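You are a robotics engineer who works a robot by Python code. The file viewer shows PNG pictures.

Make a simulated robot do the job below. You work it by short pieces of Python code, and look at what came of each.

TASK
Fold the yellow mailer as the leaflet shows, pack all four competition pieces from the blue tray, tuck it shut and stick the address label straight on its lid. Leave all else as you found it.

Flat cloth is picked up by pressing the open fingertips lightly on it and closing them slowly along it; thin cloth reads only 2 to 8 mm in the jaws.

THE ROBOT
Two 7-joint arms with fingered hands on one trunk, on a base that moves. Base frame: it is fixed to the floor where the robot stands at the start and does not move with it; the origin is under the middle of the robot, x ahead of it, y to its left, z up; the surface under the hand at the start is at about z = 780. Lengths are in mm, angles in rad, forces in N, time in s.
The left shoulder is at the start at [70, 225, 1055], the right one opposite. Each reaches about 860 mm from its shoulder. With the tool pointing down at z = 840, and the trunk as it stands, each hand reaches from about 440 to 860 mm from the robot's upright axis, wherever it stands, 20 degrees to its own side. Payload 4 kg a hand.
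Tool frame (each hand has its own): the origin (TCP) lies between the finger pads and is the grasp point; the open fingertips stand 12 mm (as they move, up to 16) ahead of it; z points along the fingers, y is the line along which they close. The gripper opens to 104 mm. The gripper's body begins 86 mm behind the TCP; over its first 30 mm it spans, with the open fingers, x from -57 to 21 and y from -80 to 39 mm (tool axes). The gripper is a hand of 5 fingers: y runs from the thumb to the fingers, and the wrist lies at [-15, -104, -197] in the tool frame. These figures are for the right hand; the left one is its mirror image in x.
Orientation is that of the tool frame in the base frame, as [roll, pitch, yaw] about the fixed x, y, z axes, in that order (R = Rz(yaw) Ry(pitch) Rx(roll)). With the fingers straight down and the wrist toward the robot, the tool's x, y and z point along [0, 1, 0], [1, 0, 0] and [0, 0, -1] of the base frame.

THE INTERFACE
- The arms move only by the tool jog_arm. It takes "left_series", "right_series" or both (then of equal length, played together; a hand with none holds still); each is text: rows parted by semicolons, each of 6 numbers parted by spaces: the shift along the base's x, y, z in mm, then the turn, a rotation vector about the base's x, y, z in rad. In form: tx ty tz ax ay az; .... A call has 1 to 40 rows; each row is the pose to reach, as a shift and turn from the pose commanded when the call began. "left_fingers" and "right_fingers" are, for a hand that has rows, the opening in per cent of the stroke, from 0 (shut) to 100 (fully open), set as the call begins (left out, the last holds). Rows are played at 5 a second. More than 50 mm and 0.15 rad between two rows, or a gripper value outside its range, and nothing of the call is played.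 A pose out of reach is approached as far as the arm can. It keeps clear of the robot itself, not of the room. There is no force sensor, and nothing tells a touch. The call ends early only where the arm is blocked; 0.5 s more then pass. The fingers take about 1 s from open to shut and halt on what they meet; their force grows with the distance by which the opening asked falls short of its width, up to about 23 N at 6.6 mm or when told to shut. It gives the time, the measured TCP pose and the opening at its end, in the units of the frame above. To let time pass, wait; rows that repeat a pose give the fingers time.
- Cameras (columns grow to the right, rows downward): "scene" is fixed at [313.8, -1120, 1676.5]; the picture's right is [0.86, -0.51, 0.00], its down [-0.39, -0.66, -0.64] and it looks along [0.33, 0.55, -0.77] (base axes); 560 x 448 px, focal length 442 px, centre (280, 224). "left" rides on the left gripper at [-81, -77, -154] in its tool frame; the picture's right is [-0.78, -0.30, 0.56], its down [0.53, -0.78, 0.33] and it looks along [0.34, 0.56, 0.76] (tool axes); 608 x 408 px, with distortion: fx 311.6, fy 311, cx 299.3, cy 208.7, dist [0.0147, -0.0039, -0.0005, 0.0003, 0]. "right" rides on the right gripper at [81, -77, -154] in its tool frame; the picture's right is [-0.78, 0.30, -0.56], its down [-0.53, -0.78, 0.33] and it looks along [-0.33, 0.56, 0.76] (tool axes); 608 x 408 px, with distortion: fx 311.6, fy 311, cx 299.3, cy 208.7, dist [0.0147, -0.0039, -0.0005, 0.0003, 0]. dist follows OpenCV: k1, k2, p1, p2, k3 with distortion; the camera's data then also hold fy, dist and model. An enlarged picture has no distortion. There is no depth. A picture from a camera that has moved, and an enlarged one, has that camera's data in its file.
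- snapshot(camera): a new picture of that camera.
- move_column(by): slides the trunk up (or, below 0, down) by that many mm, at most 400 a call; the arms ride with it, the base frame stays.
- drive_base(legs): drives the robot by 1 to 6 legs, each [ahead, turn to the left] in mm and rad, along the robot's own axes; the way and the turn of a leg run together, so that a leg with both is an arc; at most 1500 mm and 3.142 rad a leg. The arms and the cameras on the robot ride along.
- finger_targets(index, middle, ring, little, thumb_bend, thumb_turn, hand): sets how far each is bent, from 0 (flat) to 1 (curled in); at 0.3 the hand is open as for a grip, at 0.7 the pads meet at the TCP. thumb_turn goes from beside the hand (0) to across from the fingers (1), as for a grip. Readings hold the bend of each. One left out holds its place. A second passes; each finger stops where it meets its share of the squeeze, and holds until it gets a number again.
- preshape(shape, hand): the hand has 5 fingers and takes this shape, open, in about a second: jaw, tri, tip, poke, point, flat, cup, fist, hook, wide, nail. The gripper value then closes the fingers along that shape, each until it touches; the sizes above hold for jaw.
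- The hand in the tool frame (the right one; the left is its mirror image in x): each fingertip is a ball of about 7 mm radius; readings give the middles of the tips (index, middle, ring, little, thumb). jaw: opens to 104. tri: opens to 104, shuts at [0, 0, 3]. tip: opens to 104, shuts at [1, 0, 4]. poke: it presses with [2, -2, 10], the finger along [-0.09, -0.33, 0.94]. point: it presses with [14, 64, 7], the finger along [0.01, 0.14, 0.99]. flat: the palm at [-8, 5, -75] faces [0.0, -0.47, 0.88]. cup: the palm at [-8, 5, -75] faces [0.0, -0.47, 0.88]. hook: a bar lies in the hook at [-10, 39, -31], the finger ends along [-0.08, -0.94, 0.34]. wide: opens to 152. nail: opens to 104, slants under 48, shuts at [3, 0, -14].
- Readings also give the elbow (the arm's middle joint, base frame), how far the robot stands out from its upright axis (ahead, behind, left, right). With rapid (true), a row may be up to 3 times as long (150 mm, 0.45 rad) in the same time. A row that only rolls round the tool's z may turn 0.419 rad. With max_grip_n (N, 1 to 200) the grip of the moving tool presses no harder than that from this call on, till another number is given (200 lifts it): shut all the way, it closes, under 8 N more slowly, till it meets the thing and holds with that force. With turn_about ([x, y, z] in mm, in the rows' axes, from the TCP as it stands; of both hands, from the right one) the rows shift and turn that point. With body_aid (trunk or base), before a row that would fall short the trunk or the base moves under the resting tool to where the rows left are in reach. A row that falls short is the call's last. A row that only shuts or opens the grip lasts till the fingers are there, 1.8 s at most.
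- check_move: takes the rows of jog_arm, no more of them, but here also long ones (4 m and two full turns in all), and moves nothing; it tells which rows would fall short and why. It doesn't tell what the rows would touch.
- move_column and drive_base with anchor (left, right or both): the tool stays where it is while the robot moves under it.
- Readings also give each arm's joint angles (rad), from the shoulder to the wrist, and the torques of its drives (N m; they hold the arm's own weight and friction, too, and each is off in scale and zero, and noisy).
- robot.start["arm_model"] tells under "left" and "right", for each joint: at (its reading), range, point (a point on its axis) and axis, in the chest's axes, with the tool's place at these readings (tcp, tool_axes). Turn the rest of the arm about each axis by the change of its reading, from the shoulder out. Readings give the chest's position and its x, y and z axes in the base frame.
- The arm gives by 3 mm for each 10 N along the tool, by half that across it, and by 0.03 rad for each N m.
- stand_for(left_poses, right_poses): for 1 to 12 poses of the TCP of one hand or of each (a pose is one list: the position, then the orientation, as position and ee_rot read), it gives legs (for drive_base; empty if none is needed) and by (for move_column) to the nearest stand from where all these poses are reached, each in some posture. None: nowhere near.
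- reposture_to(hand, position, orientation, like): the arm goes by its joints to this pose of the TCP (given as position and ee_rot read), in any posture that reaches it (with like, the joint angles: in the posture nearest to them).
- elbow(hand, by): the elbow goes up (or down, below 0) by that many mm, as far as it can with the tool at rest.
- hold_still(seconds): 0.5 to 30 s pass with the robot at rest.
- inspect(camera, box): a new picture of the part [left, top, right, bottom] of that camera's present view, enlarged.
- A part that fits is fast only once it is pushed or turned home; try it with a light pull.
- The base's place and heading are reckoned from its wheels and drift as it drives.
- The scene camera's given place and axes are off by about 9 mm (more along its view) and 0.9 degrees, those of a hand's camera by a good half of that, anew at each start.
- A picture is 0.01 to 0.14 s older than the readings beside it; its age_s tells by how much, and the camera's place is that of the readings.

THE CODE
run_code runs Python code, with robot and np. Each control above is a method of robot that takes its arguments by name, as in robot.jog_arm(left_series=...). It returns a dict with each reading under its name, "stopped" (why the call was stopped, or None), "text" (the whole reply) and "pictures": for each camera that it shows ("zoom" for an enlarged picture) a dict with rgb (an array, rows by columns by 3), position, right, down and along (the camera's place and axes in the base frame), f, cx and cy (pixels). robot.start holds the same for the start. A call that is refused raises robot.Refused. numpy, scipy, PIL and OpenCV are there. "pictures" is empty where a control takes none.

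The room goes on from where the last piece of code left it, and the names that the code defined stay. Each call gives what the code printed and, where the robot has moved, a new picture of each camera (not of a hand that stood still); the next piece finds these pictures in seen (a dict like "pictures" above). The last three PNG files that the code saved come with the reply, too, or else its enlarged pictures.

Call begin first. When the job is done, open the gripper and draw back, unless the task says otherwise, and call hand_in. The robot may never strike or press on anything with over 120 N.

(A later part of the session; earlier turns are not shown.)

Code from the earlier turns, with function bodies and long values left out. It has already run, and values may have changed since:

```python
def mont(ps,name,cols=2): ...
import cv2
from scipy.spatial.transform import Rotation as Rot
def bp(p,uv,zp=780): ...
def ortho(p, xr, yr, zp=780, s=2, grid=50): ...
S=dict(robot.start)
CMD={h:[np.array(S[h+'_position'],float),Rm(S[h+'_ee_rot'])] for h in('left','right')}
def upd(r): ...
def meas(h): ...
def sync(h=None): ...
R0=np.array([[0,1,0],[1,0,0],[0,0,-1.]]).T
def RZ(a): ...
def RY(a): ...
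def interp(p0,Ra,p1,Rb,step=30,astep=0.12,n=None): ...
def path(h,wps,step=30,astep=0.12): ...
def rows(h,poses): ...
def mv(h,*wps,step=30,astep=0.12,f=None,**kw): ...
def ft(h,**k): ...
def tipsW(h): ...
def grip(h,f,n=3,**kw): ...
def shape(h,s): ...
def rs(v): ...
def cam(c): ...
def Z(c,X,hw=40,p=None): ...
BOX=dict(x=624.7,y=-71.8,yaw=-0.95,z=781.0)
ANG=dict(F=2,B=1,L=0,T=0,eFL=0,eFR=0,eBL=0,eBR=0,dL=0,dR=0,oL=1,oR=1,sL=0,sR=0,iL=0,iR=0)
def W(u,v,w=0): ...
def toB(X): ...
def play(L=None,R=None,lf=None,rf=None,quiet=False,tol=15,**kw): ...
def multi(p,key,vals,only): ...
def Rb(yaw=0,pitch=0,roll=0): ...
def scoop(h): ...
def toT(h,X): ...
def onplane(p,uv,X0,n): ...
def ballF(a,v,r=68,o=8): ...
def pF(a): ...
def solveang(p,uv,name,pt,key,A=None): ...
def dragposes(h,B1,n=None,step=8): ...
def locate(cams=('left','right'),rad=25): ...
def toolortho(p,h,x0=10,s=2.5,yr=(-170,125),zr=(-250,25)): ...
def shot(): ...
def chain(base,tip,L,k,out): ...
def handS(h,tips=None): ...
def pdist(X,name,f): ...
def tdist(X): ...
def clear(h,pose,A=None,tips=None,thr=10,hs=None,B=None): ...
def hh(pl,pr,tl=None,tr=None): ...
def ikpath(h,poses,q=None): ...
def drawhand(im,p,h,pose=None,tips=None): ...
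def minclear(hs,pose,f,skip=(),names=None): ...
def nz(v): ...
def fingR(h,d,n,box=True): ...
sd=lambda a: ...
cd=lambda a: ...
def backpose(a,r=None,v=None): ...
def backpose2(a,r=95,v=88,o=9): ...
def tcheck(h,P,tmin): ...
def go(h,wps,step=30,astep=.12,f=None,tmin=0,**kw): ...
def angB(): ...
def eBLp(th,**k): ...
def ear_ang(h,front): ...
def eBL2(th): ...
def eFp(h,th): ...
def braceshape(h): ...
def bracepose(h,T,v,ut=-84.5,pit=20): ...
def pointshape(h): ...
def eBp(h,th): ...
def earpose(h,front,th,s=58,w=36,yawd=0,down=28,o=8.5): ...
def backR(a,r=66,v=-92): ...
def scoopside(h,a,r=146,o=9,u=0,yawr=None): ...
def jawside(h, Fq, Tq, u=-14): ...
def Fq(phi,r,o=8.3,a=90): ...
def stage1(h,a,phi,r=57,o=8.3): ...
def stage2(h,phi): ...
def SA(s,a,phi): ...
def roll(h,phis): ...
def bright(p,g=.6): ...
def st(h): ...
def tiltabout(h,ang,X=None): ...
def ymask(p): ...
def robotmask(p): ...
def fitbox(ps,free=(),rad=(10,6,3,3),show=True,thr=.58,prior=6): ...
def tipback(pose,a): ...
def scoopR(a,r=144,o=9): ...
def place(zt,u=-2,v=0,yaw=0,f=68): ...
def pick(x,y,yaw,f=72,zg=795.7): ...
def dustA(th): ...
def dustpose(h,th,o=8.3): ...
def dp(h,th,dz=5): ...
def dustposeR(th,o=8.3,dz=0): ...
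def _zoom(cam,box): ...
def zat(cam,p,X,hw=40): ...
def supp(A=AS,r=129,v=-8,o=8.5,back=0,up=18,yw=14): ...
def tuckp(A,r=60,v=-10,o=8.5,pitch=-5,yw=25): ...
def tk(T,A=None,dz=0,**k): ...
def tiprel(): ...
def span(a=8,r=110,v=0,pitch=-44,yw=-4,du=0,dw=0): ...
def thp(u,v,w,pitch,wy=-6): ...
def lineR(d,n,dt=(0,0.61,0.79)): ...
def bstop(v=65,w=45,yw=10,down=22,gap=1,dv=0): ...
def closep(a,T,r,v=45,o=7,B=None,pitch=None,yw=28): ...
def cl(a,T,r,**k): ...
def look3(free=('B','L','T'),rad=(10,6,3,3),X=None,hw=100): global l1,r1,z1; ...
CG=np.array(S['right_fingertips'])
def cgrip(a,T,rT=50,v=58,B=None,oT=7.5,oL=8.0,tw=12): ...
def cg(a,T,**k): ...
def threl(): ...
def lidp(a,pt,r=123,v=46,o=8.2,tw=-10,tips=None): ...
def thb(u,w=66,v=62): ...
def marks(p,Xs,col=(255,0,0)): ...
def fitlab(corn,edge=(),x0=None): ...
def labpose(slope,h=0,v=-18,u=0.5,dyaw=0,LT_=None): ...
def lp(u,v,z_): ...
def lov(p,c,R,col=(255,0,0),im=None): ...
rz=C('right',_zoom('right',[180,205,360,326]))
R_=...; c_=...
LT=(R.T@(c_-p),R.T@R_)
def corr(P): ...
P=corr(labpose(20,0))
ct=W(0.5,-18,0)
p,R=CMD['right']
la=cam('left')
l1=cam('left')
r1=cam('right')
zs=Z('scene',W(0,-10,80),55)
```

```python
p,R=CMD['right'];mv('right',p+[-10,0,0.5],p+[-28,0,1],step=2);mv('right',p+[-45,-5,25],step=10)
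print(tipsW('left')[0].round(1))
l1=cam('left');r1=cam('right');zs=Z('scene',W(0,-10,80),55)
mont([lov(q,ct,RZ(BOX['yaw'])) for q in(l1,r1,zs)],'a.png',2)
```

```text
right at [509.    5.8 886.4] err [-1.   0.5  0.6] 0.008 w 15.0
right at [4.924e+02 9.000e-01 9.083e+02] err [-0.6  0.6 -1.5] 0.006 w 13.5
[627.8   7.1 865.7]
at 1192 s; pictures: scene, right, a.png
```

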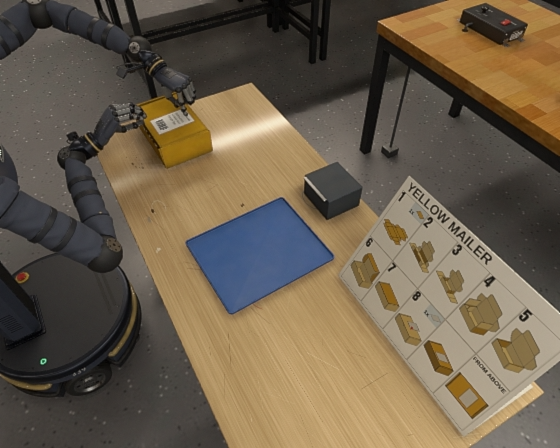

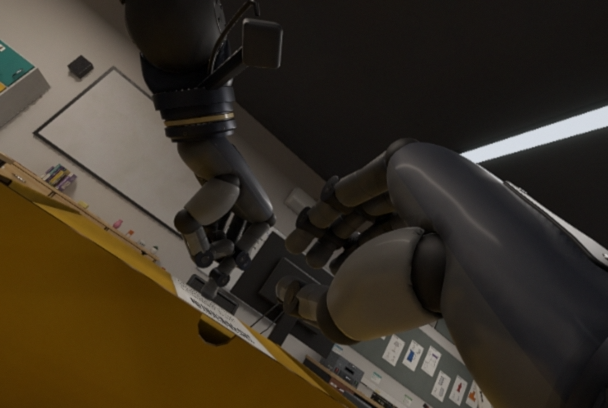

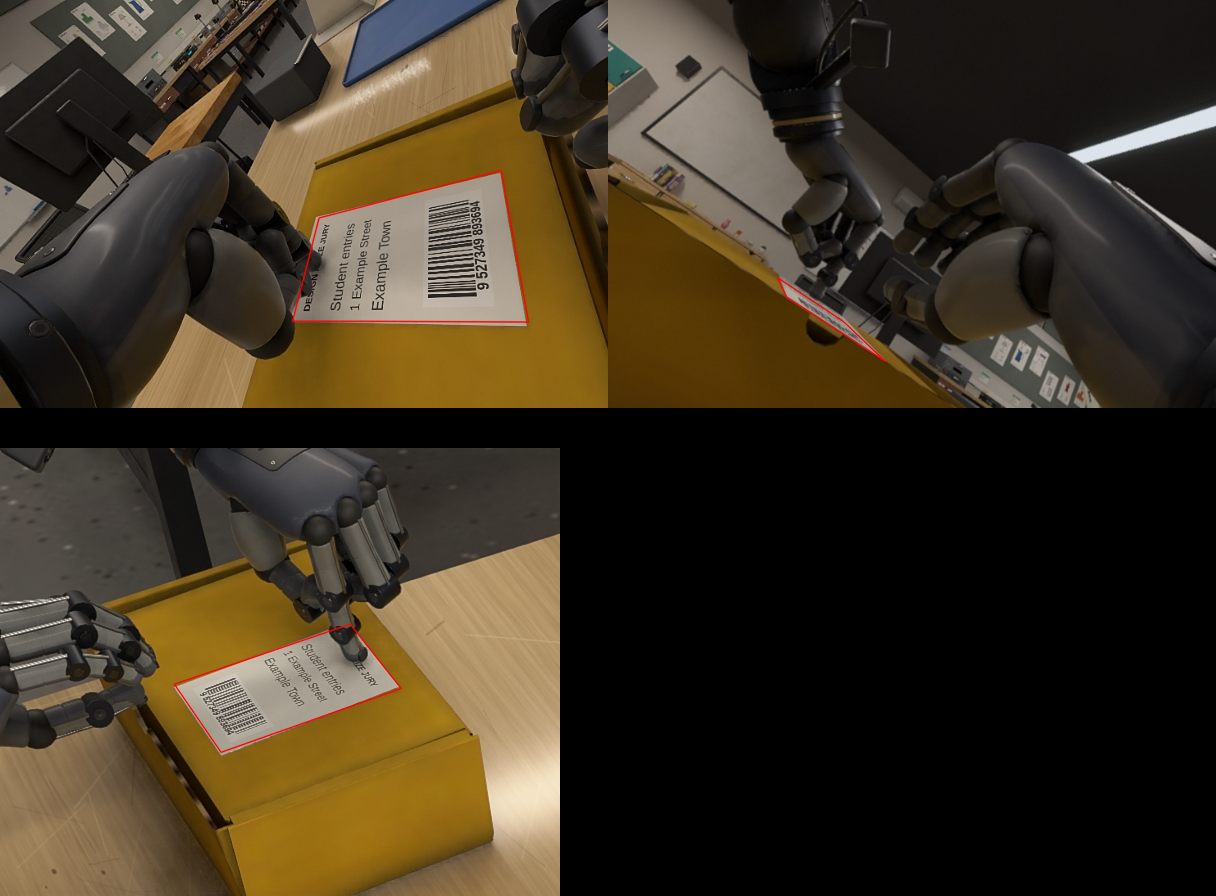

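```python
p,R=CMD['right'];mv('right',(p+[-15,-90,50],RZ(10)@RY(-45)@R0))
def pressat(u,v,d=6.5):
    zc=865.5-(45-u)*0.02
    a=lp(u,v,zc+7);b=lp(u,v,zc-d)
    play(L=path('left',[a],step=25)+interp(*a,*b,4,.1)+[b]*3,quiet=True,tol=15)
    t=tipsW('left')[0];e=meas('left')[0][2]-b[0][2]
    play(L=interp(*b,*a,7,.1),quiet=True)
    return round(t[2],1),round(e,1)
p,R=CMD['left'];mv('left',p+[0,0,8],step=4)
print(pressat(0,-18),pressat(45,-18),pressat(-45,-18))
l1=cam('left');zs=Z('scene',W(0,-10,80),55)
mont([lov(q,ct,RZ(BOX['yaw'])) for q in(l1,zs)],'a.png',2)
```

```text
NOT PLAYED right hand would fall short: row 4, 5 (row 4: joint 4 at its end (1 is at the shoulder); short by 7.0 mm and 0.035 rad; the last pose is in reach with the trunk moved by 100.0 mm; with body_aid the robot looks for a place from which the rows are in reach)
right fingertips at the last pose, as now bent (base frame): [[489.0, -81.0, 966.0], [492.0, -98.0, 966.0], [493.0, -114.0, 968.0], [488.0, -131.0, 979.0], [469.0, -91.0, 946.0]]
Traceback (most recent call last):
  File "code178", line 1, in <module>
    p,R=CMD['right'];mv('right',(p+[-15,-90,50],RZ(10)@RY(-45)@R0))
                     ~~^^^^^^^^^^^^^^^^^^^^^^^^^^^^^^^^^^^^^^^^^^^^
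  File "code4", line 59, in mv
    return play(L=P,lf=f,**kw) if h=='left' else play(R=P,rf=f,**kw)
                                                 ~~~~^^^^^^^^^^^^^^^
  File "code23", line 15, in play
    if 'every row is in reach' not in c['text']: print('NOT PLAYED',c['text']); raise RuntimeError('reach')
                                                                                ^^^^^^^^^^^^^^^^^^^^^^^^^^^
RuntimeError: reach
at 1192 s; pictures: scene
```

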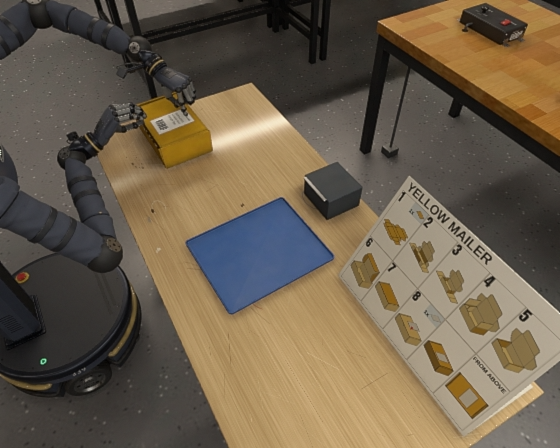

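```python
p,R=CMD['right'];go('right',[(p+[5,-60,40],RZ(5)@RY(-50)@R0),(np.array([520,-190,950.]),RZ(25)@RY(-25)@R0)])
def pressat(u,v,d=6.5):
    zc=865.5-(45-u)*0.02
    a=lp(u,v,zc+7);b=lp(u,v,zc-d)
    play(L=path('left',[a],step=25)+interp(*a,*b,4,.1)+[b]*3,quiet=True,tol=15)
    t=tipsW('left')[0];e=meas('left')[0][2]-b[0][2]
    play(L=interp(*b,*a,7,.1),quiet=True)
    return round(float(t[2]),1),round(float(e),1)
p,R=CMD['left'];mv('left',p+[0,0,8],step=4)
print(pressat(0,-18),pressat(45,-18),pressat(-45,-18))
l1=cam('left');zs=Z('scene',W(0,-10,80),55)
mont([lov(q,ct,RZ(BOX['yaw'])) for q in(l1,zs)],'a.png',2)
```

```text
NOT PLAYED right hand would fall short: row 5, 6, 7, 8, 9 (row 5: joint 4, 5 at its end (1 is at the shoulder); short by 6.0 mm and 0.017 rad; another posture of the arm reaches the last pose; with body_aid the robot looks for a place from which the rows are in reach)
right fingertips at the last pose, as now bent (base frame): [[530.0, -178.0, 952.0], [537.0, -194.0, 951.0], [543.0, -209.0, 954.0], [547.0, -225.0, 967.0], [509.0, -195.0, 940.0]]
Traceback (most recent call last):
  File "code179", line 1, in <module>
    p,R=CMD['right'];go('right',[(p+[5,-60,40],RZ(5)@RY(-50)@R0),(np.array([520,-190,950.]),RZ(25)@RY(-25)@R0)])
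                     ~~^^^^^^^^^^^^^^^^^^^^^^^^^^^^^^^^^^^^^^^^^^^^^^^^^^^^^^^^^^^^^^^^^^^^^^^^^^^^^^^^^^^^^^^^^
  File "code58", line 9, in go
    return play(L=P,lf=f,**kw) if h=='left' else play(R=P,rf=f,**kw)
                                                 ~~~~^^^^^^^^^^^^^^^
  File "code23", line 15, in play
    if 'every row is in reach' not in c['text']: print('NOT PLAYED',c['text']); raise RuntimeError('reach')
                                                                                ^^^^^^^^^^^^^^^^^^^^^^^^^^^
RuntimeError: reach
at 1192 s; pictures: scene
```

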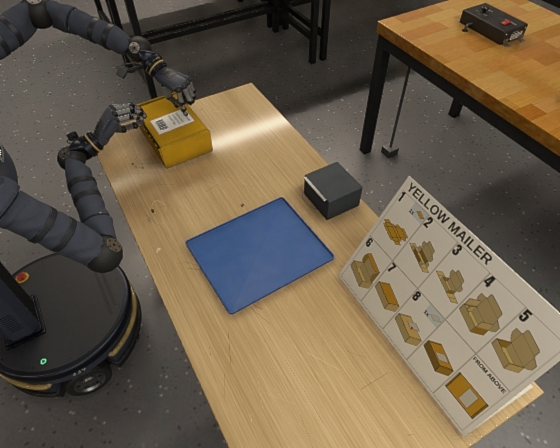

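```python
print(S['right_joint angles'],S['right_elbow'])
p,R=CMD['right']
for wr in ([(p+[25,-50,22],RZ(0)@RY(-55)@R0),(np.array([560,-130,930.]),RZ(0)@RY(-45)@R0),(np.array([600,-240,930.]),RZ(10)@RY(-35)@R0)],
           [(p+[30,-60,20],R),(np.array([580,-150,930.]),R),(np.array([620,-250,930.]),RZ(0)@RY(-45)@R0)]):
    PR=path('right',wr);print(robot.check_move(right_series=rows('right',PR))['text'][:200],[clear('right',q,thr=15) for q in PR],[hh(meas('left'),q) for q in PR[:5]])
```

```text
[0.595, 0.374, -1.332, 2.164, 1.976, 1.367, -1.948] [250.1, -327.5, 793.1]
right hand would fall short: row 8, 9, 10, 11 (row 8: joint 5 at its end (1 is at the shoulder); short by 26.0 mm and 0.052 rad; another posture of the arm reaches the last pose; with body_aid the rob ['', '', '', '', '', '', '', '', '', '', ''] ['cam/index1:71', 'cam/index1:84', 'index1/index3:87', 'index1/index3:89', 'index1/index3:95']
right hand would fall short: row 11, 12 (row 11: joint 5 at its end (1 is at the shoulder); short by 9.0 mm and 0.052 rad; another posture of the arm reaches the last pose; with body_aid the robot loo ['', '', '', '', '', '', '', '', '', '', '', ''] ['cam/index1:75', 'cam/index1:90', 'index1/index3:90', 'index1/index3:92', 'index1/index3:101']
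at 1192 s; pictures: scene
```

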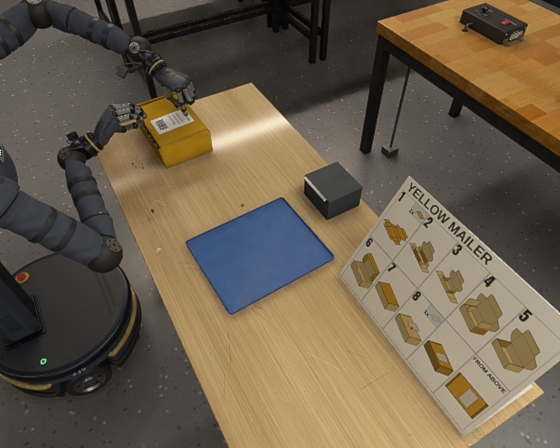

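```python
r_=upd(robot.elbow(hand='right',by=130));print(r_['text'][:300]);print(S['right_joint angles'],S['right_elbow'],meas('right')[0]-CMD['right'][0])
p,R=CMD['right']
for wr in ([(p+[10,-10,40],RZ(5)@RY(-45)@R0),(np.array([530,-110,950.]),RZ(15)@RY(-30)@R0),(np.array([540,-200,950.]),RZ(25)@RY(-25)@R0)],
           [(p+[25,-50,22],RZ(0)@RY(-55)@R0),(np.array([560,-130,930.]),RZ(0)@RY(-45)@R0),(np.array([600,-240,930.]),RZ(10)@RY(-35)@R0)]):
    PR=path('right',wr);print(robot.check_move(right_series=rows('right',PR))['text'][:200],[clear('right',q,thr=15) for q in PR],[hh(meas('left'),q) for q in PR[:5]])
```

```text
t: 1193.1
left_position: [629.1, 8.4, 868.2]
left_ee_rot: [2.791, 0.002, 0.44]
left_width: 0.1
left_shape: poke
left_bend: [0.71, 0.93, 0.95, 0.96, 1.0, 1.0]
left_fingertips: [[-1.7, 0.8, 3.1], [9.1, -3.9, -46.6], [25.6, -7.1, -55.0], [37.8, -8.5, -61.8], [-5.9, -3.5, -40.9]]
left_joint angles: [1.7
[1.157, 0.356, -1.864, 2.159, 2.251, 1.847, -1.66] [357.7, -321.4, 918.7] [-0.0056936   0.28104644 -1.04939314]
right hand would fall short: row 7, 8, 9, 10, 11, 12, 13 (row 7: joint 5, 7 at its end (1 is at the shoulder); short by 7.0 mm and 0.017 rad; another posture of the arm reaches the last pose; with bod ['', '', '', '', '', '', '', '', '', '', '', '', ''] ['cam/index1:59', 'cam/index1:57', 'cam/index1:57', 'cam/index1:58', 'cam/index2:61']
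right hand would fall short: row 8, 9, 10, 11 (row 8: joint 5 at its end (1 is at the shoulder); short by 26.0 mm and 0.052 rad; another posture of the arm reaches the last pose; with body_aid the rob ['', '', '', '', '', '', '', '', '', '', ''] ['cam/index1:71', 'cam/index1:84', 'index1/index3:87', 'index1/index3:89', 'index1/index3:95']
at 1193 s; pictures: scene
```

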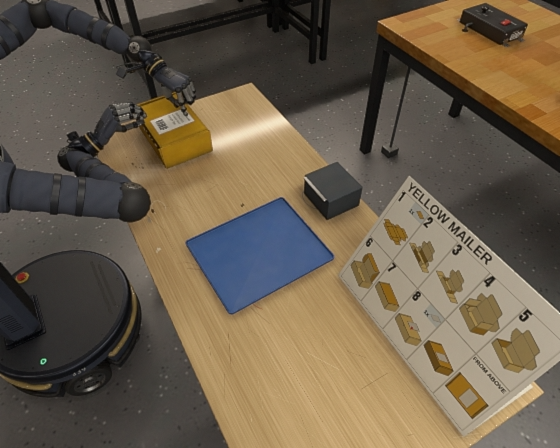

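```python
PR=path('right',wr)[:6];play(R=PR);print(S['right_joint angles'],S['right_elbow'])
def pressat(u,v,d=6.5):
    zc=865.5-(45-u)*0.02
    a=lp(u,v,zc+7);b=lp(u,v,zc-d)
    play(L=path('left',[a],step=25)+interp(*a,*b,4,.1)+[b]*3,quiet=True,tol=15)
    t=tipsW('left')[0];e=meas('left')[0][2]-b[0][2]
    play(L=interp(*b,*a,7,.1),quiet=True)
    return round(float(t[2]),1),round(float(e),1)
print([hh(lp(u,v,865),meas('right')) for u,v in((0,-18),(-45,-18),(-45,-46),(45,-46))])
```

```text
right at [ 548.6 -110.   929.7] err [-0.9 -0.1 -0.8] 0.004 w 13.0
[0.833, 0.644, -1.04, 2.335, 2.868, 1.492, -1.983] [279.1, -410.0, 873.2]
['index1/index2:89', 'cam/cam:79', 'cam/cam:53', 'index1/index3:82']
at 1195 s; pictures: scene, right
```

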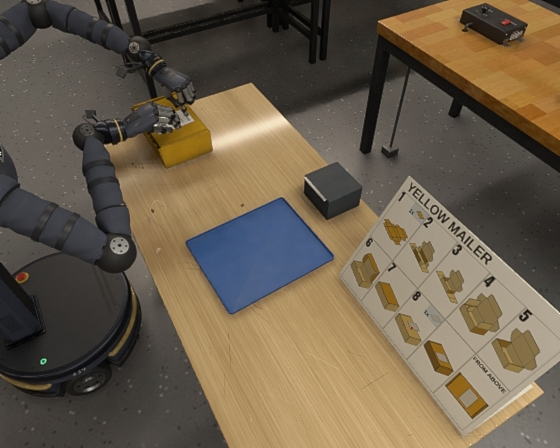

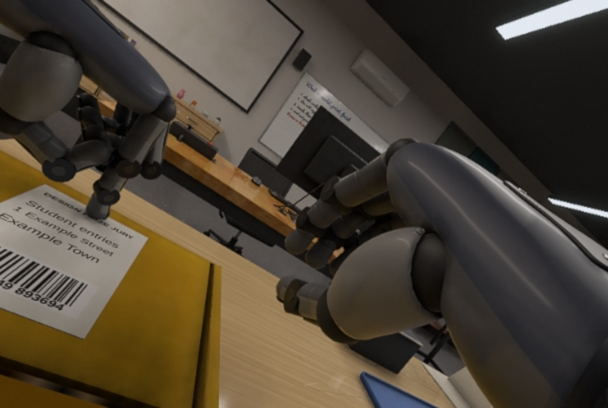

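```python
p,R=CMD['left'];mv('left',p+[0,0,8],step=4)
print(pressat(0,-18),pressat(45,-18),pressat(-45,-18))
l1=cam('left');zs=Z('scene',W(0,-10,80),55);r1=cam('right')
mont([lov(q,ct,RZ(BOX['yaw'])) for q in(l1,zs,r1)],'a.png',2)
```

```text
left at [629.3   8.9 876.6] err [ 0.9 -1.2  1. ] 0.004 w 0.1
(863.7, 6.7) (867.1, 8.0) (863.9, 7.2)
at 1205 s; pictures: scene, left, a.png
```

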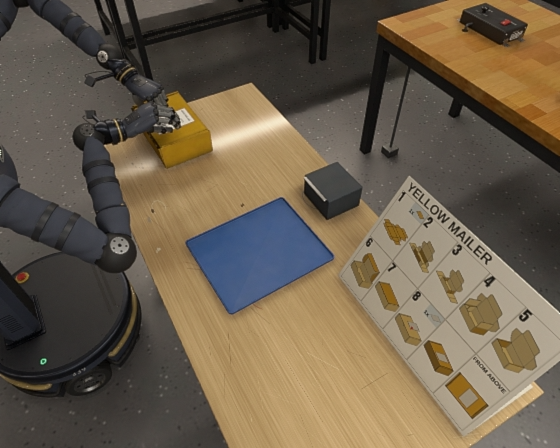

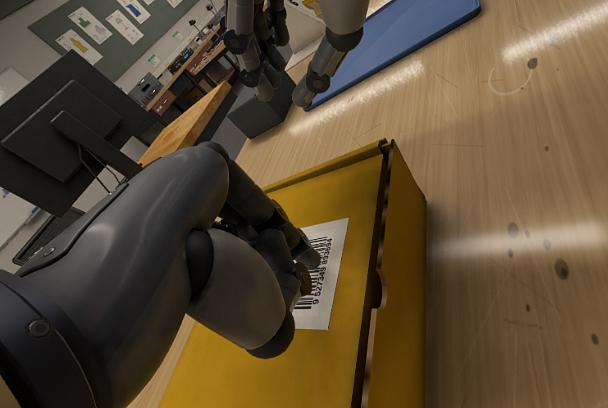

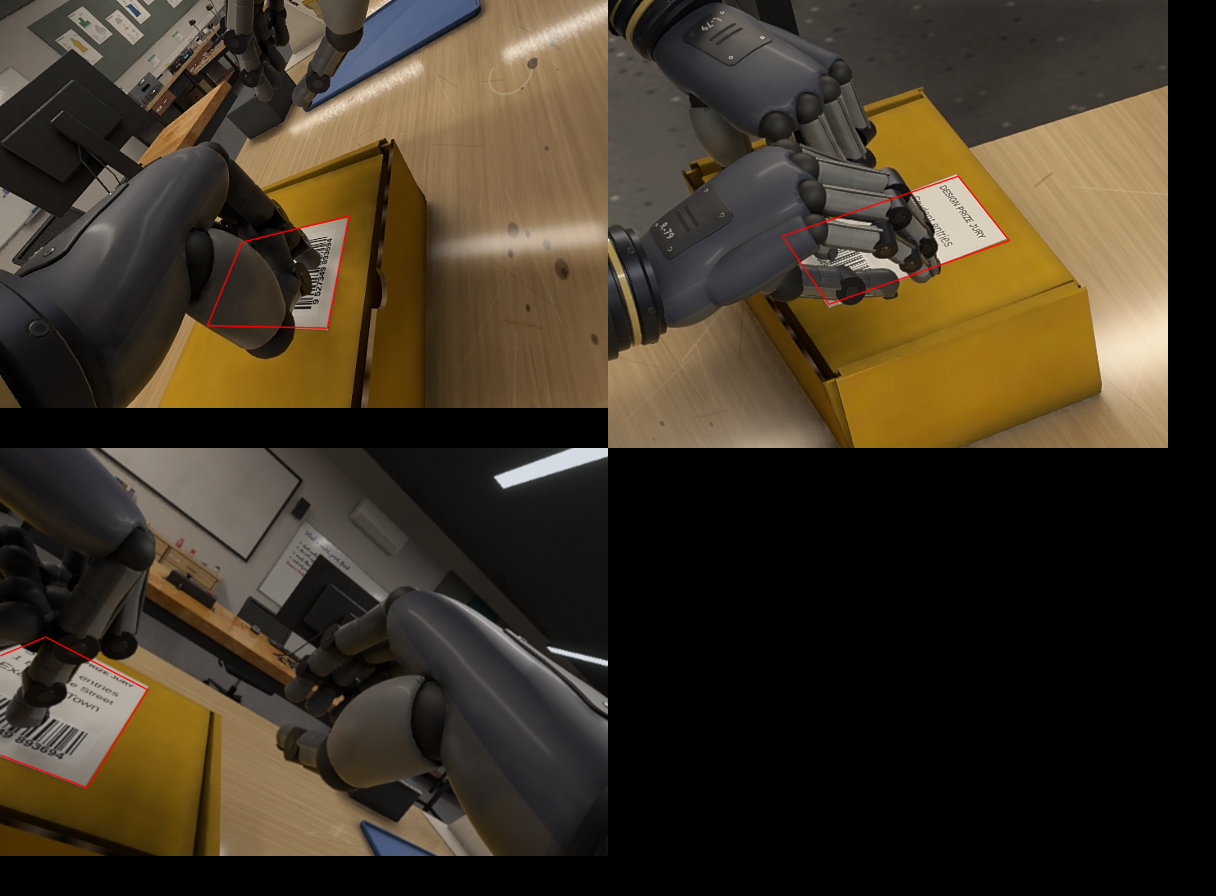

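```python
print([pressat(u,v,6) for u,v in[(-46,-45),(-16,-45),(16,-45),(46,-45),(46,9),(16,9),(-16,9),(-46,9),(-22,-18),(22,-18)]])
mv('left',lp(20,0,890),lp(60,70,950))
l1=cam('left');zs=Z('scene',W(0,-10,80),55);r1=cam('right')
mont([lov(q,ct,RZ(BOX['yaw'])) for q in(l1,zs,r1)],'a.png',2)
```

```text
[(863.2, 5.6), (865.0, 6.9), (865.8, 7.0), (867.1, 7.5), (867.7, 8.2), (867.1, 8.0), (863.7, 6.6), (864.7, 6.3), (865.5, 7.2), (866.9, 7.1)]
left at [642.8  95.7 953.2] err [ 0.3 -0.5  0.6] 0.005 w 0.1
at 1237 s; pictures: scene, left, a.png
```

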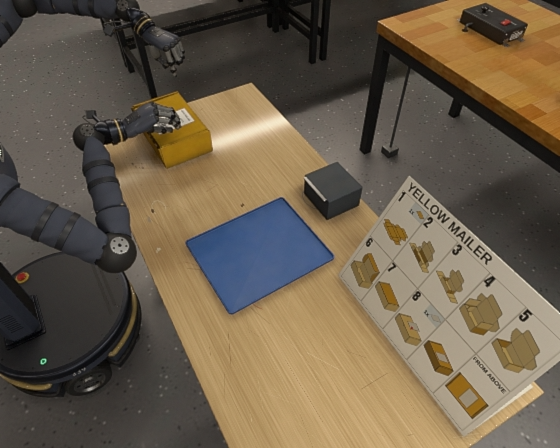

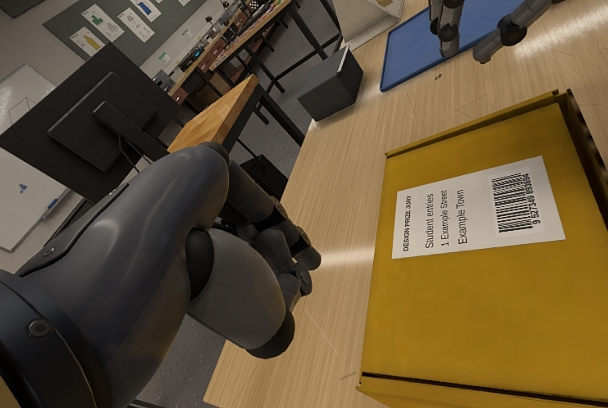

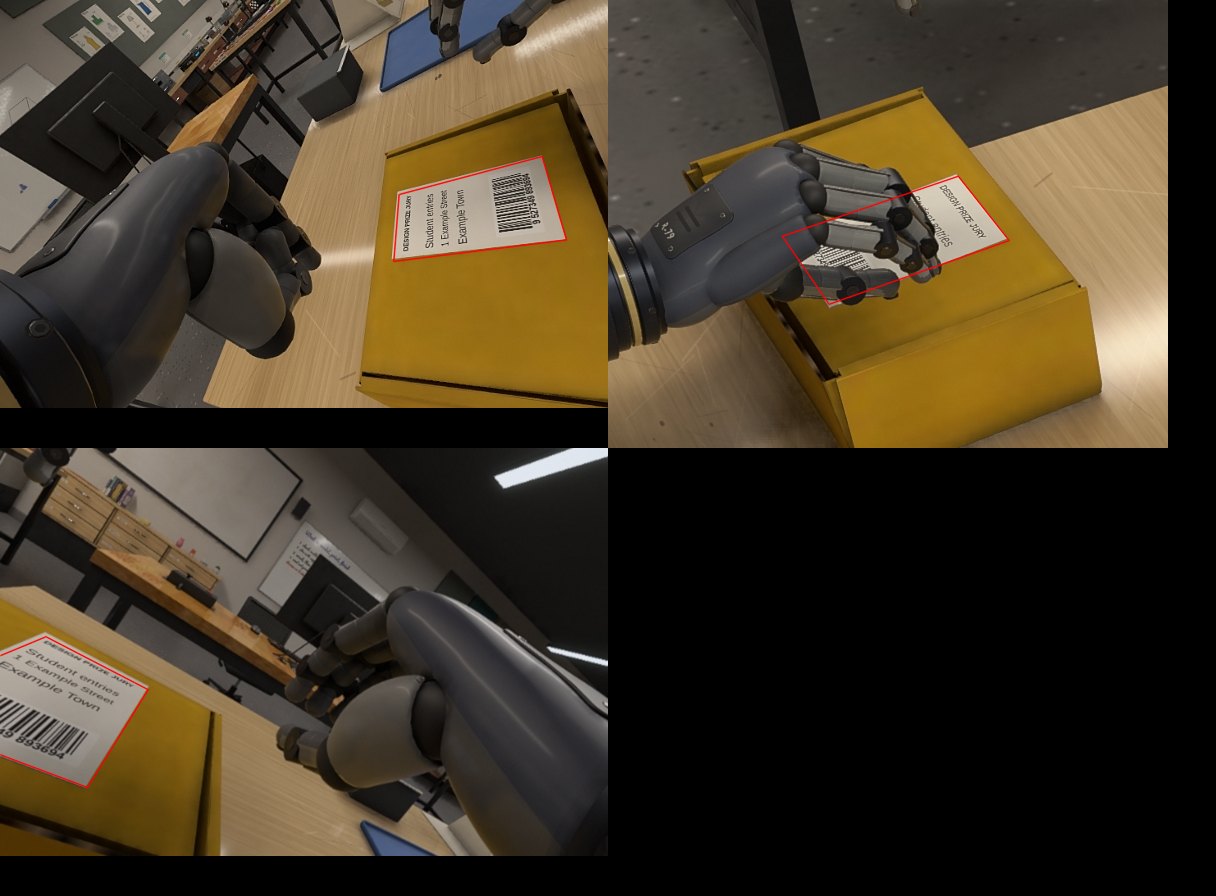

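```python
go('left',[(np.array([600,250,930.]),RZ(-65)@RY(-25)@R0)])
shape('left','jaw');grip('left',70,n=5);ft('left',thumb_turn=1.0,thumb_bend=0.0);upd(robot.hold_still(seconds=2))
BST=np.array(S['left_fingertips']);print(BST)
ANG.update(F=84,B=89.5,L=91)
zs=Z('scene',W(0,0,60),70);l1=cam('left')
ims=fitbox([zs,l1],['F'],rad=(6,3,3));mont(ims,'a.png',2)
Pb=bstop(72,yw=6,down=15,w=48,gap=0)
wl=[(Pb[0]+[-10,130,40],Pb[1]),Pb[0]+[8,80,10],Pb[0]+[8,0,0],Pb]
print([clear('left',q,thr=7) for q in path('left',wl)],robot.check_move(left_series=rows('left',path('left',wl)))['text'][:150])
Rt=RZ(BOX['yaw'])@RY(-45)@R0@RY(10)
wr=[thb(-105,125,-20),thb(-108,100,55),thb(-108,75),thb(-99),thb(-78)]
print([clear('right',q,thr=8,tips=CG) for q in path('right',wr)],robot.check_move(right_series=rows('right',path('right',wr)))['text'][:200])
```

```text
left at [601.4 248.7 930.9] err [ 1.4 -1.3  0.9] 0.005 w 0.1
[[ -5.7  44.1   4.9]
 [ 11.4  44.3   4.2]
 [ 26.4  43.7   0.3]
 [ 41.7  45.2 -13.2]
 [ -1.9 -78.3  -7.2]]
{'x': 580.9, 'y': 21.0, 'yaw': 0.7, 'F': 84.6} n [215, 254] mad 1.0
['', '', '', '', '', '', '', '', '', '', '', '', '', '', '', '', '', '', '', 'index3/B:0.7 middle3/B:1.4 ring3/B:3'] every row is in reach
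left fingertips at the last pose, as now bent (base frame): [[667.0, 89.0, 846.0], [666.0, 93.0, 829.0], [668.0, 101.0, 815.0], 
['', '', '', '', '', '', '', '', '', '', 'thumb3/F:-7.6 thumb3/T:-2.4 thumb2/F:3 thumb3/L:3'] every row is in reach
right fingertips at the last pose, as now bent (base frame): [[534.0, 89.0, 878.0], [536.0, 72.0, 876.0], [537.0, 56.0, 876.0], [531.0, 38.0, 885.0], [515.0, 83.0, 859.0]]
at 1244 s; pictures: scene, left, a.png
```

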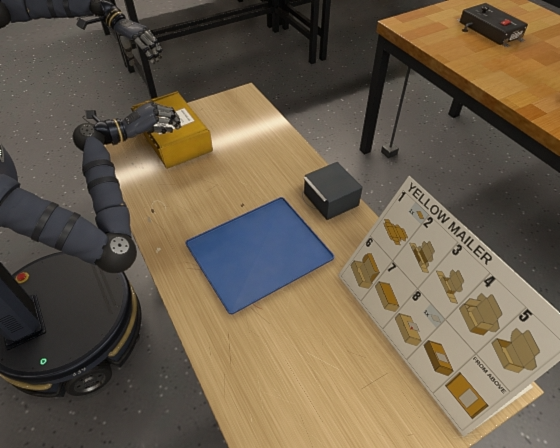

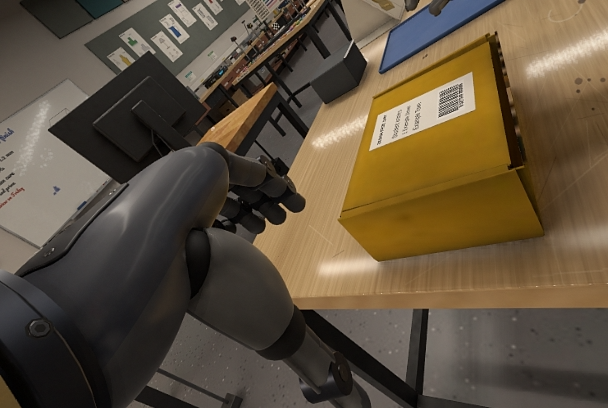

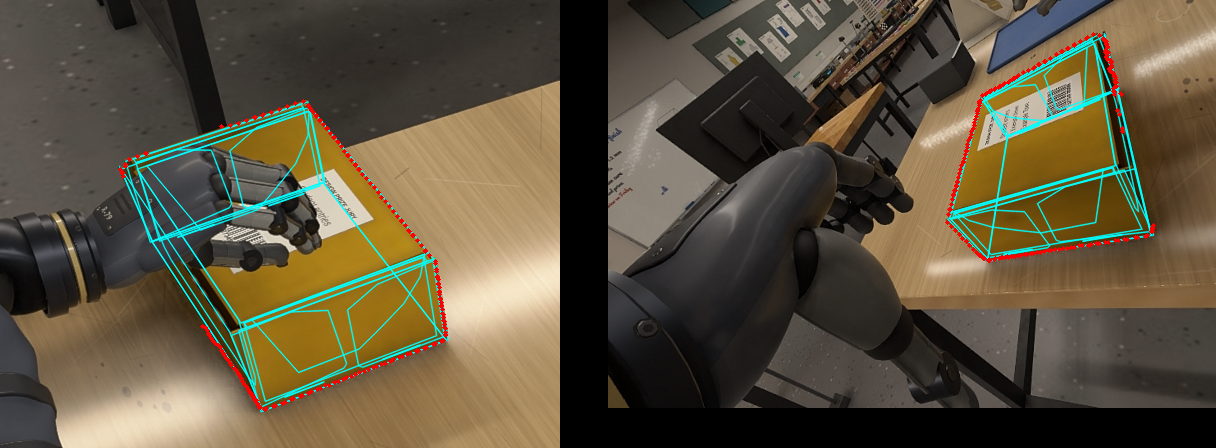

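```python
go('left',wl,step=25)
grip('right',48,n=5,max_grip_n=200)
go('right',wr[:4],step=20,astep=.08)
print(S['right_joint angles'],S['right_elbow'])
mv('right',thb(-78.5),step=2.5,tol=12)
upd(robot.hold_still(seconds=1));print(toB(tipsW('right')[4]).round(1),toB(tipsW('left')[:2]).round(1))
za=Z('scene',W(0,0,60),60);la=cam('left')
mv('right',thb(-104),step=4)
upd(robot.hold_still(seconds=1))
z1=Z('scene',W(0,0,60),60);l1=cam('left')
mont([za['rgb'],z1['rgb'],la,l1],'a.png',2)
```

```text
left at [631.1 115.1 846.7] err [ 1.1 -1.6 -0.3] 0.003 w 106.5
right at [500.9  82.  870. ] err [-0.6 -0.1 -1.3] 0.005 w 49.6
[0.724, 0.145, -1.272, 2.079, 2.571, 1.541, -1.911] [293.8, -251.0, 808.4]
right at [521.2  82.7 870.2] err [-0.8  0.4 -1.1] 0.007 w 51.2
[-80.1  63.2  64.1] [[88.3 66.3 64.2]
 [88.2 70.9 47.8]]
right at [495.7  82.7 869.9] err [-0.8  0.7 -1.4] 0.006 w 49.5
at 1260 s; pictures: scene, right, left, a.png
```

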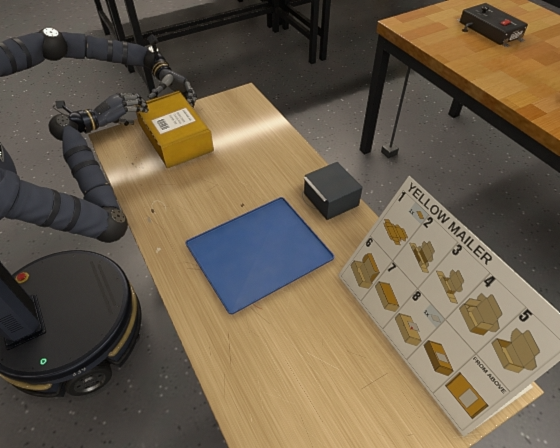

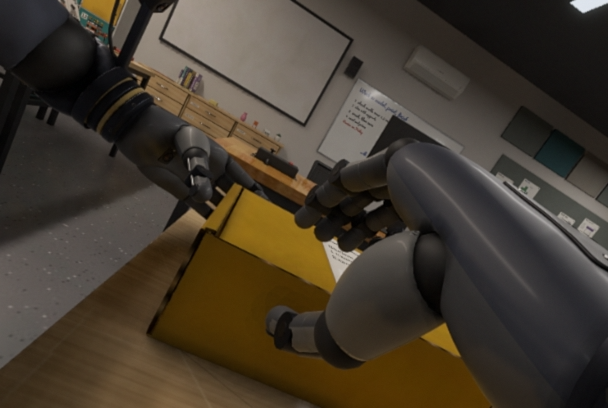

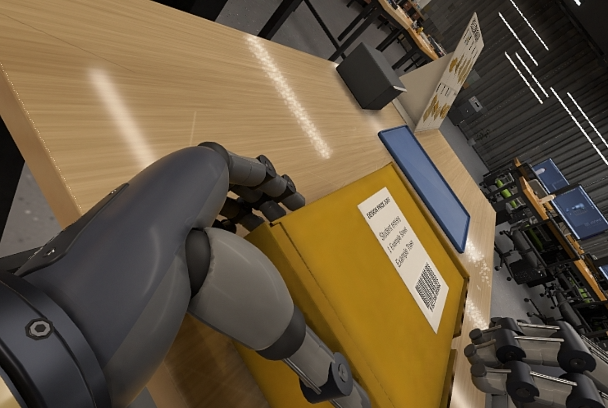

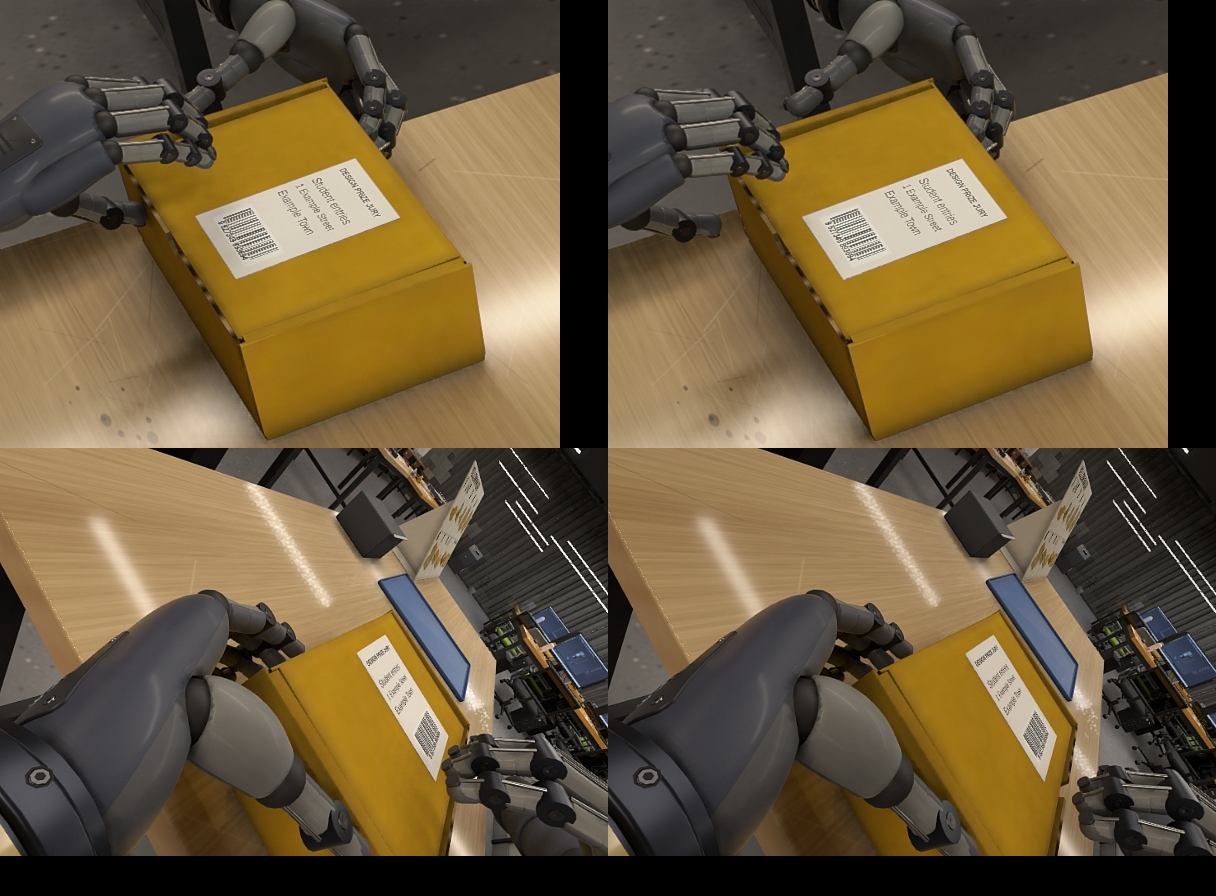

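```python
p,R=CMD['right'];go('right',[p+[-10,0,20],p+[-15,-20,70]])
p,R=CMD['left'];mv('left',p+[10,0,0],p+[12,60,10],p+[0,110,50],step=12)
shape('left','poke');upd(robot.hold_still(seconds=1));PKL=np.array(S['left_fingertips'])
p,R=CMD['right']
for wr in([(np.array([500,-30,960.]),R),(np.array([530,-90,960.]),R)],[(np.array([500,-30,950.]),RZ(0)@RY(-52)@R0),(np.array([548,-110,935.]),RZ(0)@RY(-48)@R0)]):
    t=robot.check_move(right_series=rows('right',path('right',wr)))['text'];print(t[:160])
    if 'every row' in t: go('right',wr);break
print(hh(lp(0,-18,865),meas('right')))
```

```text
right at [480.7  61.4 941.3] err [-0.8 -0.6  0. ] 0.007 w 49.5
left at [632.  225.2 896.5] err [ 2.  -1.5 -0.5] 0.005 w 106.5
right hand would fall short: row 6, 7 (row 6: the arm would meet the robot's body; short by 6.0 mm and 0.0 rad; another posture of the arm reaches the last pose
every row is in reach
right fingertips at the last pose, as now bent (base frame): [[572.0, -104.0, 955.0], [572.0, -121.0, 955.0], [569.0, -137.0, 958.0], [562
right at [ 547.8 -111.3  934.2] err [-0.2 -1.3 -0.8] 0.003 w 49.5
index1/index3:89
at 1268 s; pictures: scene, right, left
```

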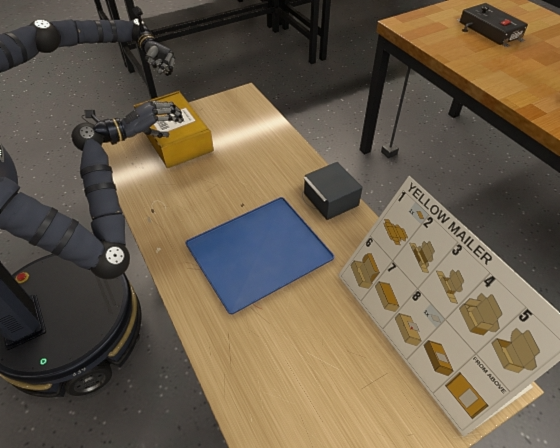

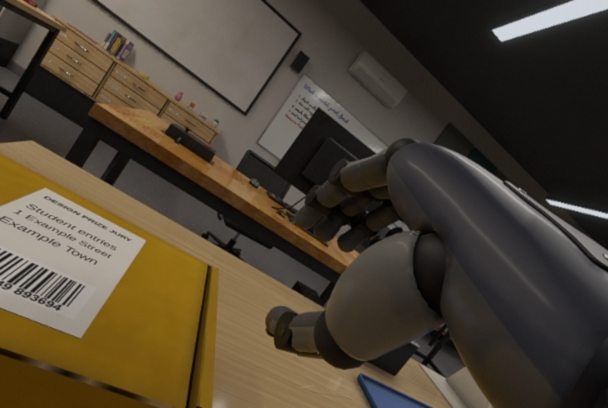

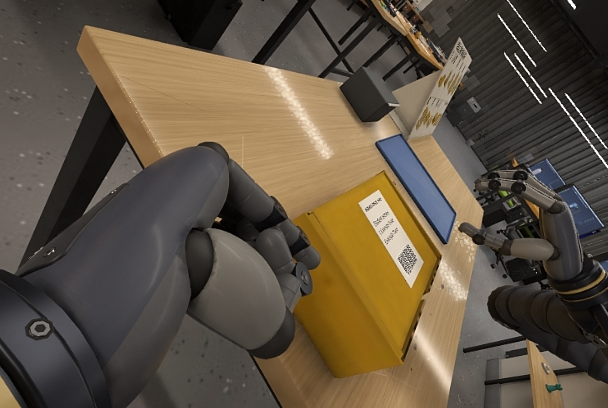

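```python
ra=cam('right')
go('left',[lp(30,120,930),lp(0,-25,900)])
mv('left',lp(0,-30,872),lp(0,-30,860),step=5,tol=12)
mv('left',lp(0,-14,860),step=2,tol=15);print(tipsW('left')[0].round(1))
rb=cam('right')
mv('left',lp(0,-14,875),step=5);mv('left',lp(20,10,900),lp(50,60,960))
rc=cam('right')
def labq(p):
    g=np.asarray(p['rgb']).astype(float);m=((g.min(2)>85)&(g.max(2)-g.min(2)<45)).astype(np.uint8);return m
d=np.abs(np.asarray(ra['rgb']).astype(int)-np.asarray(rc['rgb']).astype(int)).clip(0,60)*4
mont([ra,rb,rc,d],'a.png',2)
```

```text
left at [582.8  -2.8 903.5] err [ 0.5 -1.6  0.7] 0.004 w 0.0
left at [583.1  -6.2 868.1] err [ 0.8 -0.   5.3] 0.010 w 0.0
left at [583.8   5.8 867.8] err [ 1.7 -4.   5. ] 0.008 w 0.0
[583.2   2.2 866. ]
left at [582.6   7.6 877.4] err [ 0.5 -2.2 -0.4] 0.002 w 0.0
left at [634.1  83.8 962.5] err [ 2.9 -0.7 -0.3] 0.004 w 0.0
at 1280 s; pictures: scene, left, a.png
```

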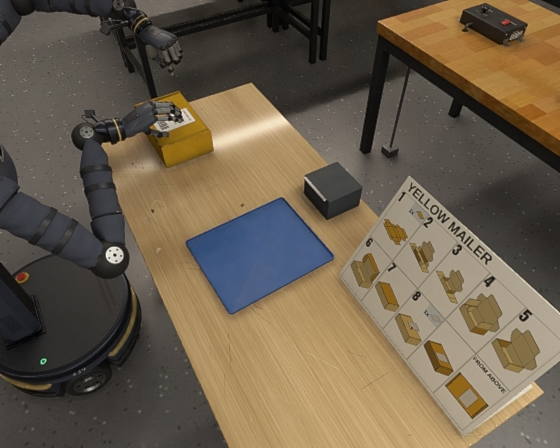

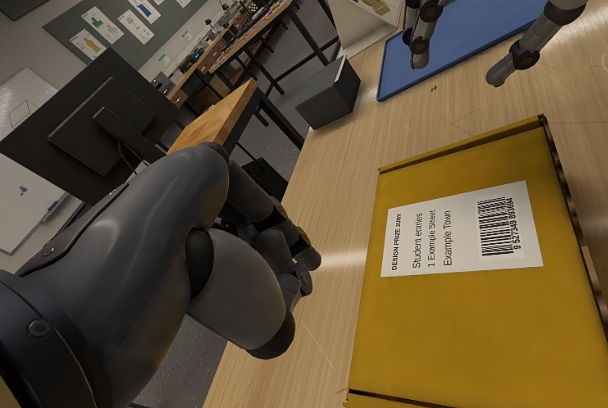

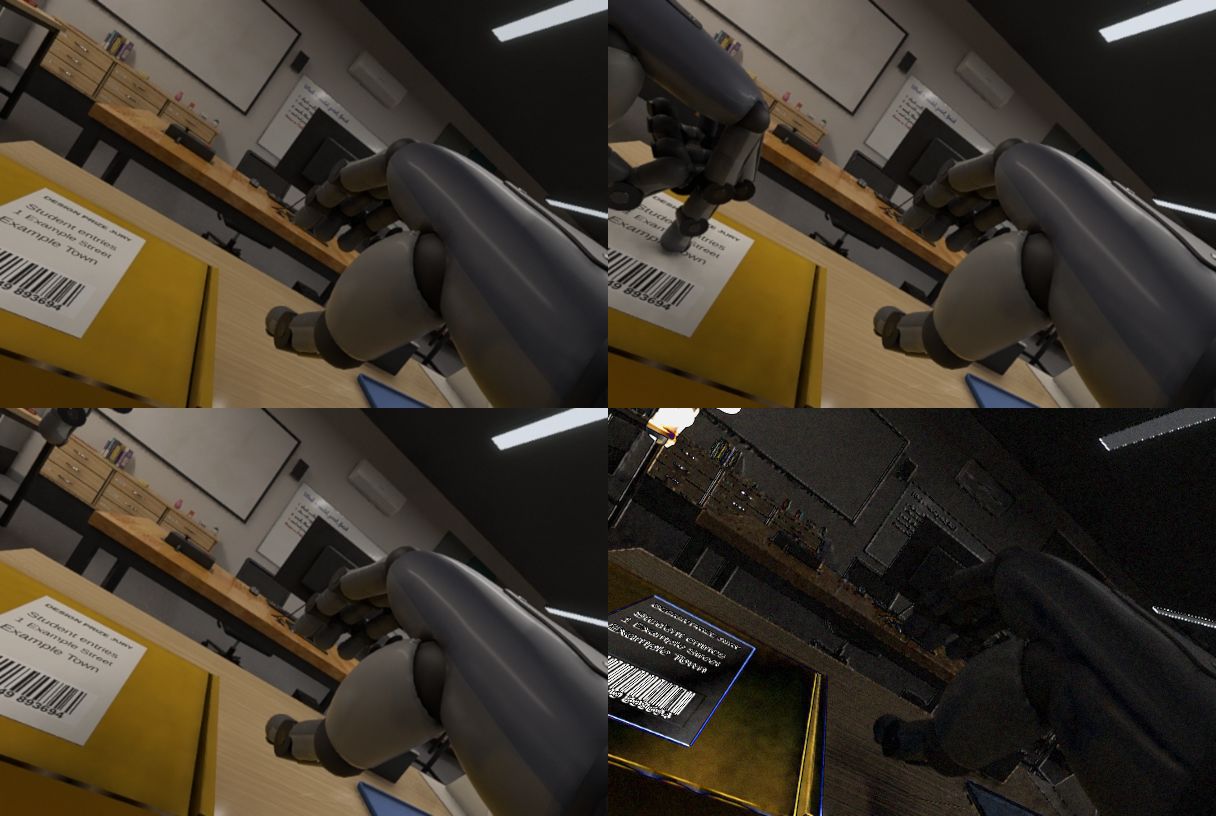

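```python
lA=cam('left')
upd(robot.move_column(by=140));sync('left');sync('right')
shape('left','jaw');grip('left',100,n=5);grip('right',100,n=5)
lB=cam('left')
go('left',[(np.array([520,260,1060.]),RZ(-35)@RY(-15)@R0)])
upd(robot.hold_still(seconds=15))
lC=cam('left');zs=Z('scene',W(0,0,60),55);sc=cam('scene')
o=ortho(lA,(490,680),(-115,160),859,3);o=np.asarray(o['rgb'] if isinstance(o,dict) else o).astype(np.uint8)
g=o.astype(float);m=((g.min(2)>110)&(g.max(2)-g.min(2)<50)).astype(np.uint8)
m=cv2.morphologyEx(m,cv2.MORPH_OPEN,np.ones((3,3),np.uint8));cs,_=cv2.findContours(m,cv2.RETR_EXTERNAL,cv2.CHAIN_APPROX_NONE);c=max(cs,key=cv2.contourArea);print(cv2.minAreaRect(c),o.shape)
for q in(lA,):
    L4=np.array([bp(q,uv,859) for uv in[(388,208),(381,277),(543,265),(526,180)]]);print(L4.round(1))
    E=np.array([bp(q,uv,860) for uv in[(379,170),(346,403),(543,116)]]);print(E.round(1))
an=lambda a,b:np.degrees(np.arctan2(*(b-a)[[1,0]]))
print('label far,near',an(L4[0],L4[1])-90,an(L4[3],L4[2])-90,'sides',an(L4[3],L4[0]),an(L4[2],L4[1]),'box back',an(E[0],E[1])-90,'box side',an(E[2],E[0]))
d=np.abs(np.asarray(sc['rgb']).astype(int)-np.asarray(robot.start['pictures']['scene']['rgb']).astype(int)).clip(0,85)*3
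mont([o,zs,lC,d],'a.png',2)
```

```text
left at [ 519.9  261.6 1061.2] err [-0.1  1.6  1.2] 0.004 w 98.7
((468.7937927246094, 276.44500732421875), (224.973876953125, 344.6889953613281), 1.1643880605697632) (570, 825, 3)
[[645.5 -36.9 859. ]
 [644.9  40.8 859. ]
 [530.5  42.  859. ]
 [529.6 -32.4 859. ]]
[[662.  -97.2 860. ]
 [661.7 140.9 860. ]
 [508.9 -97.9 860. ]]
label far,near 0.447519004798167 -0.7200630182294248 sides -2.246661977843775 -0.5881755562655449 box back 0.07202250146453082 box side 0.2587408246501594
at 1310 s; pictures: scene, right, left, a.png
```

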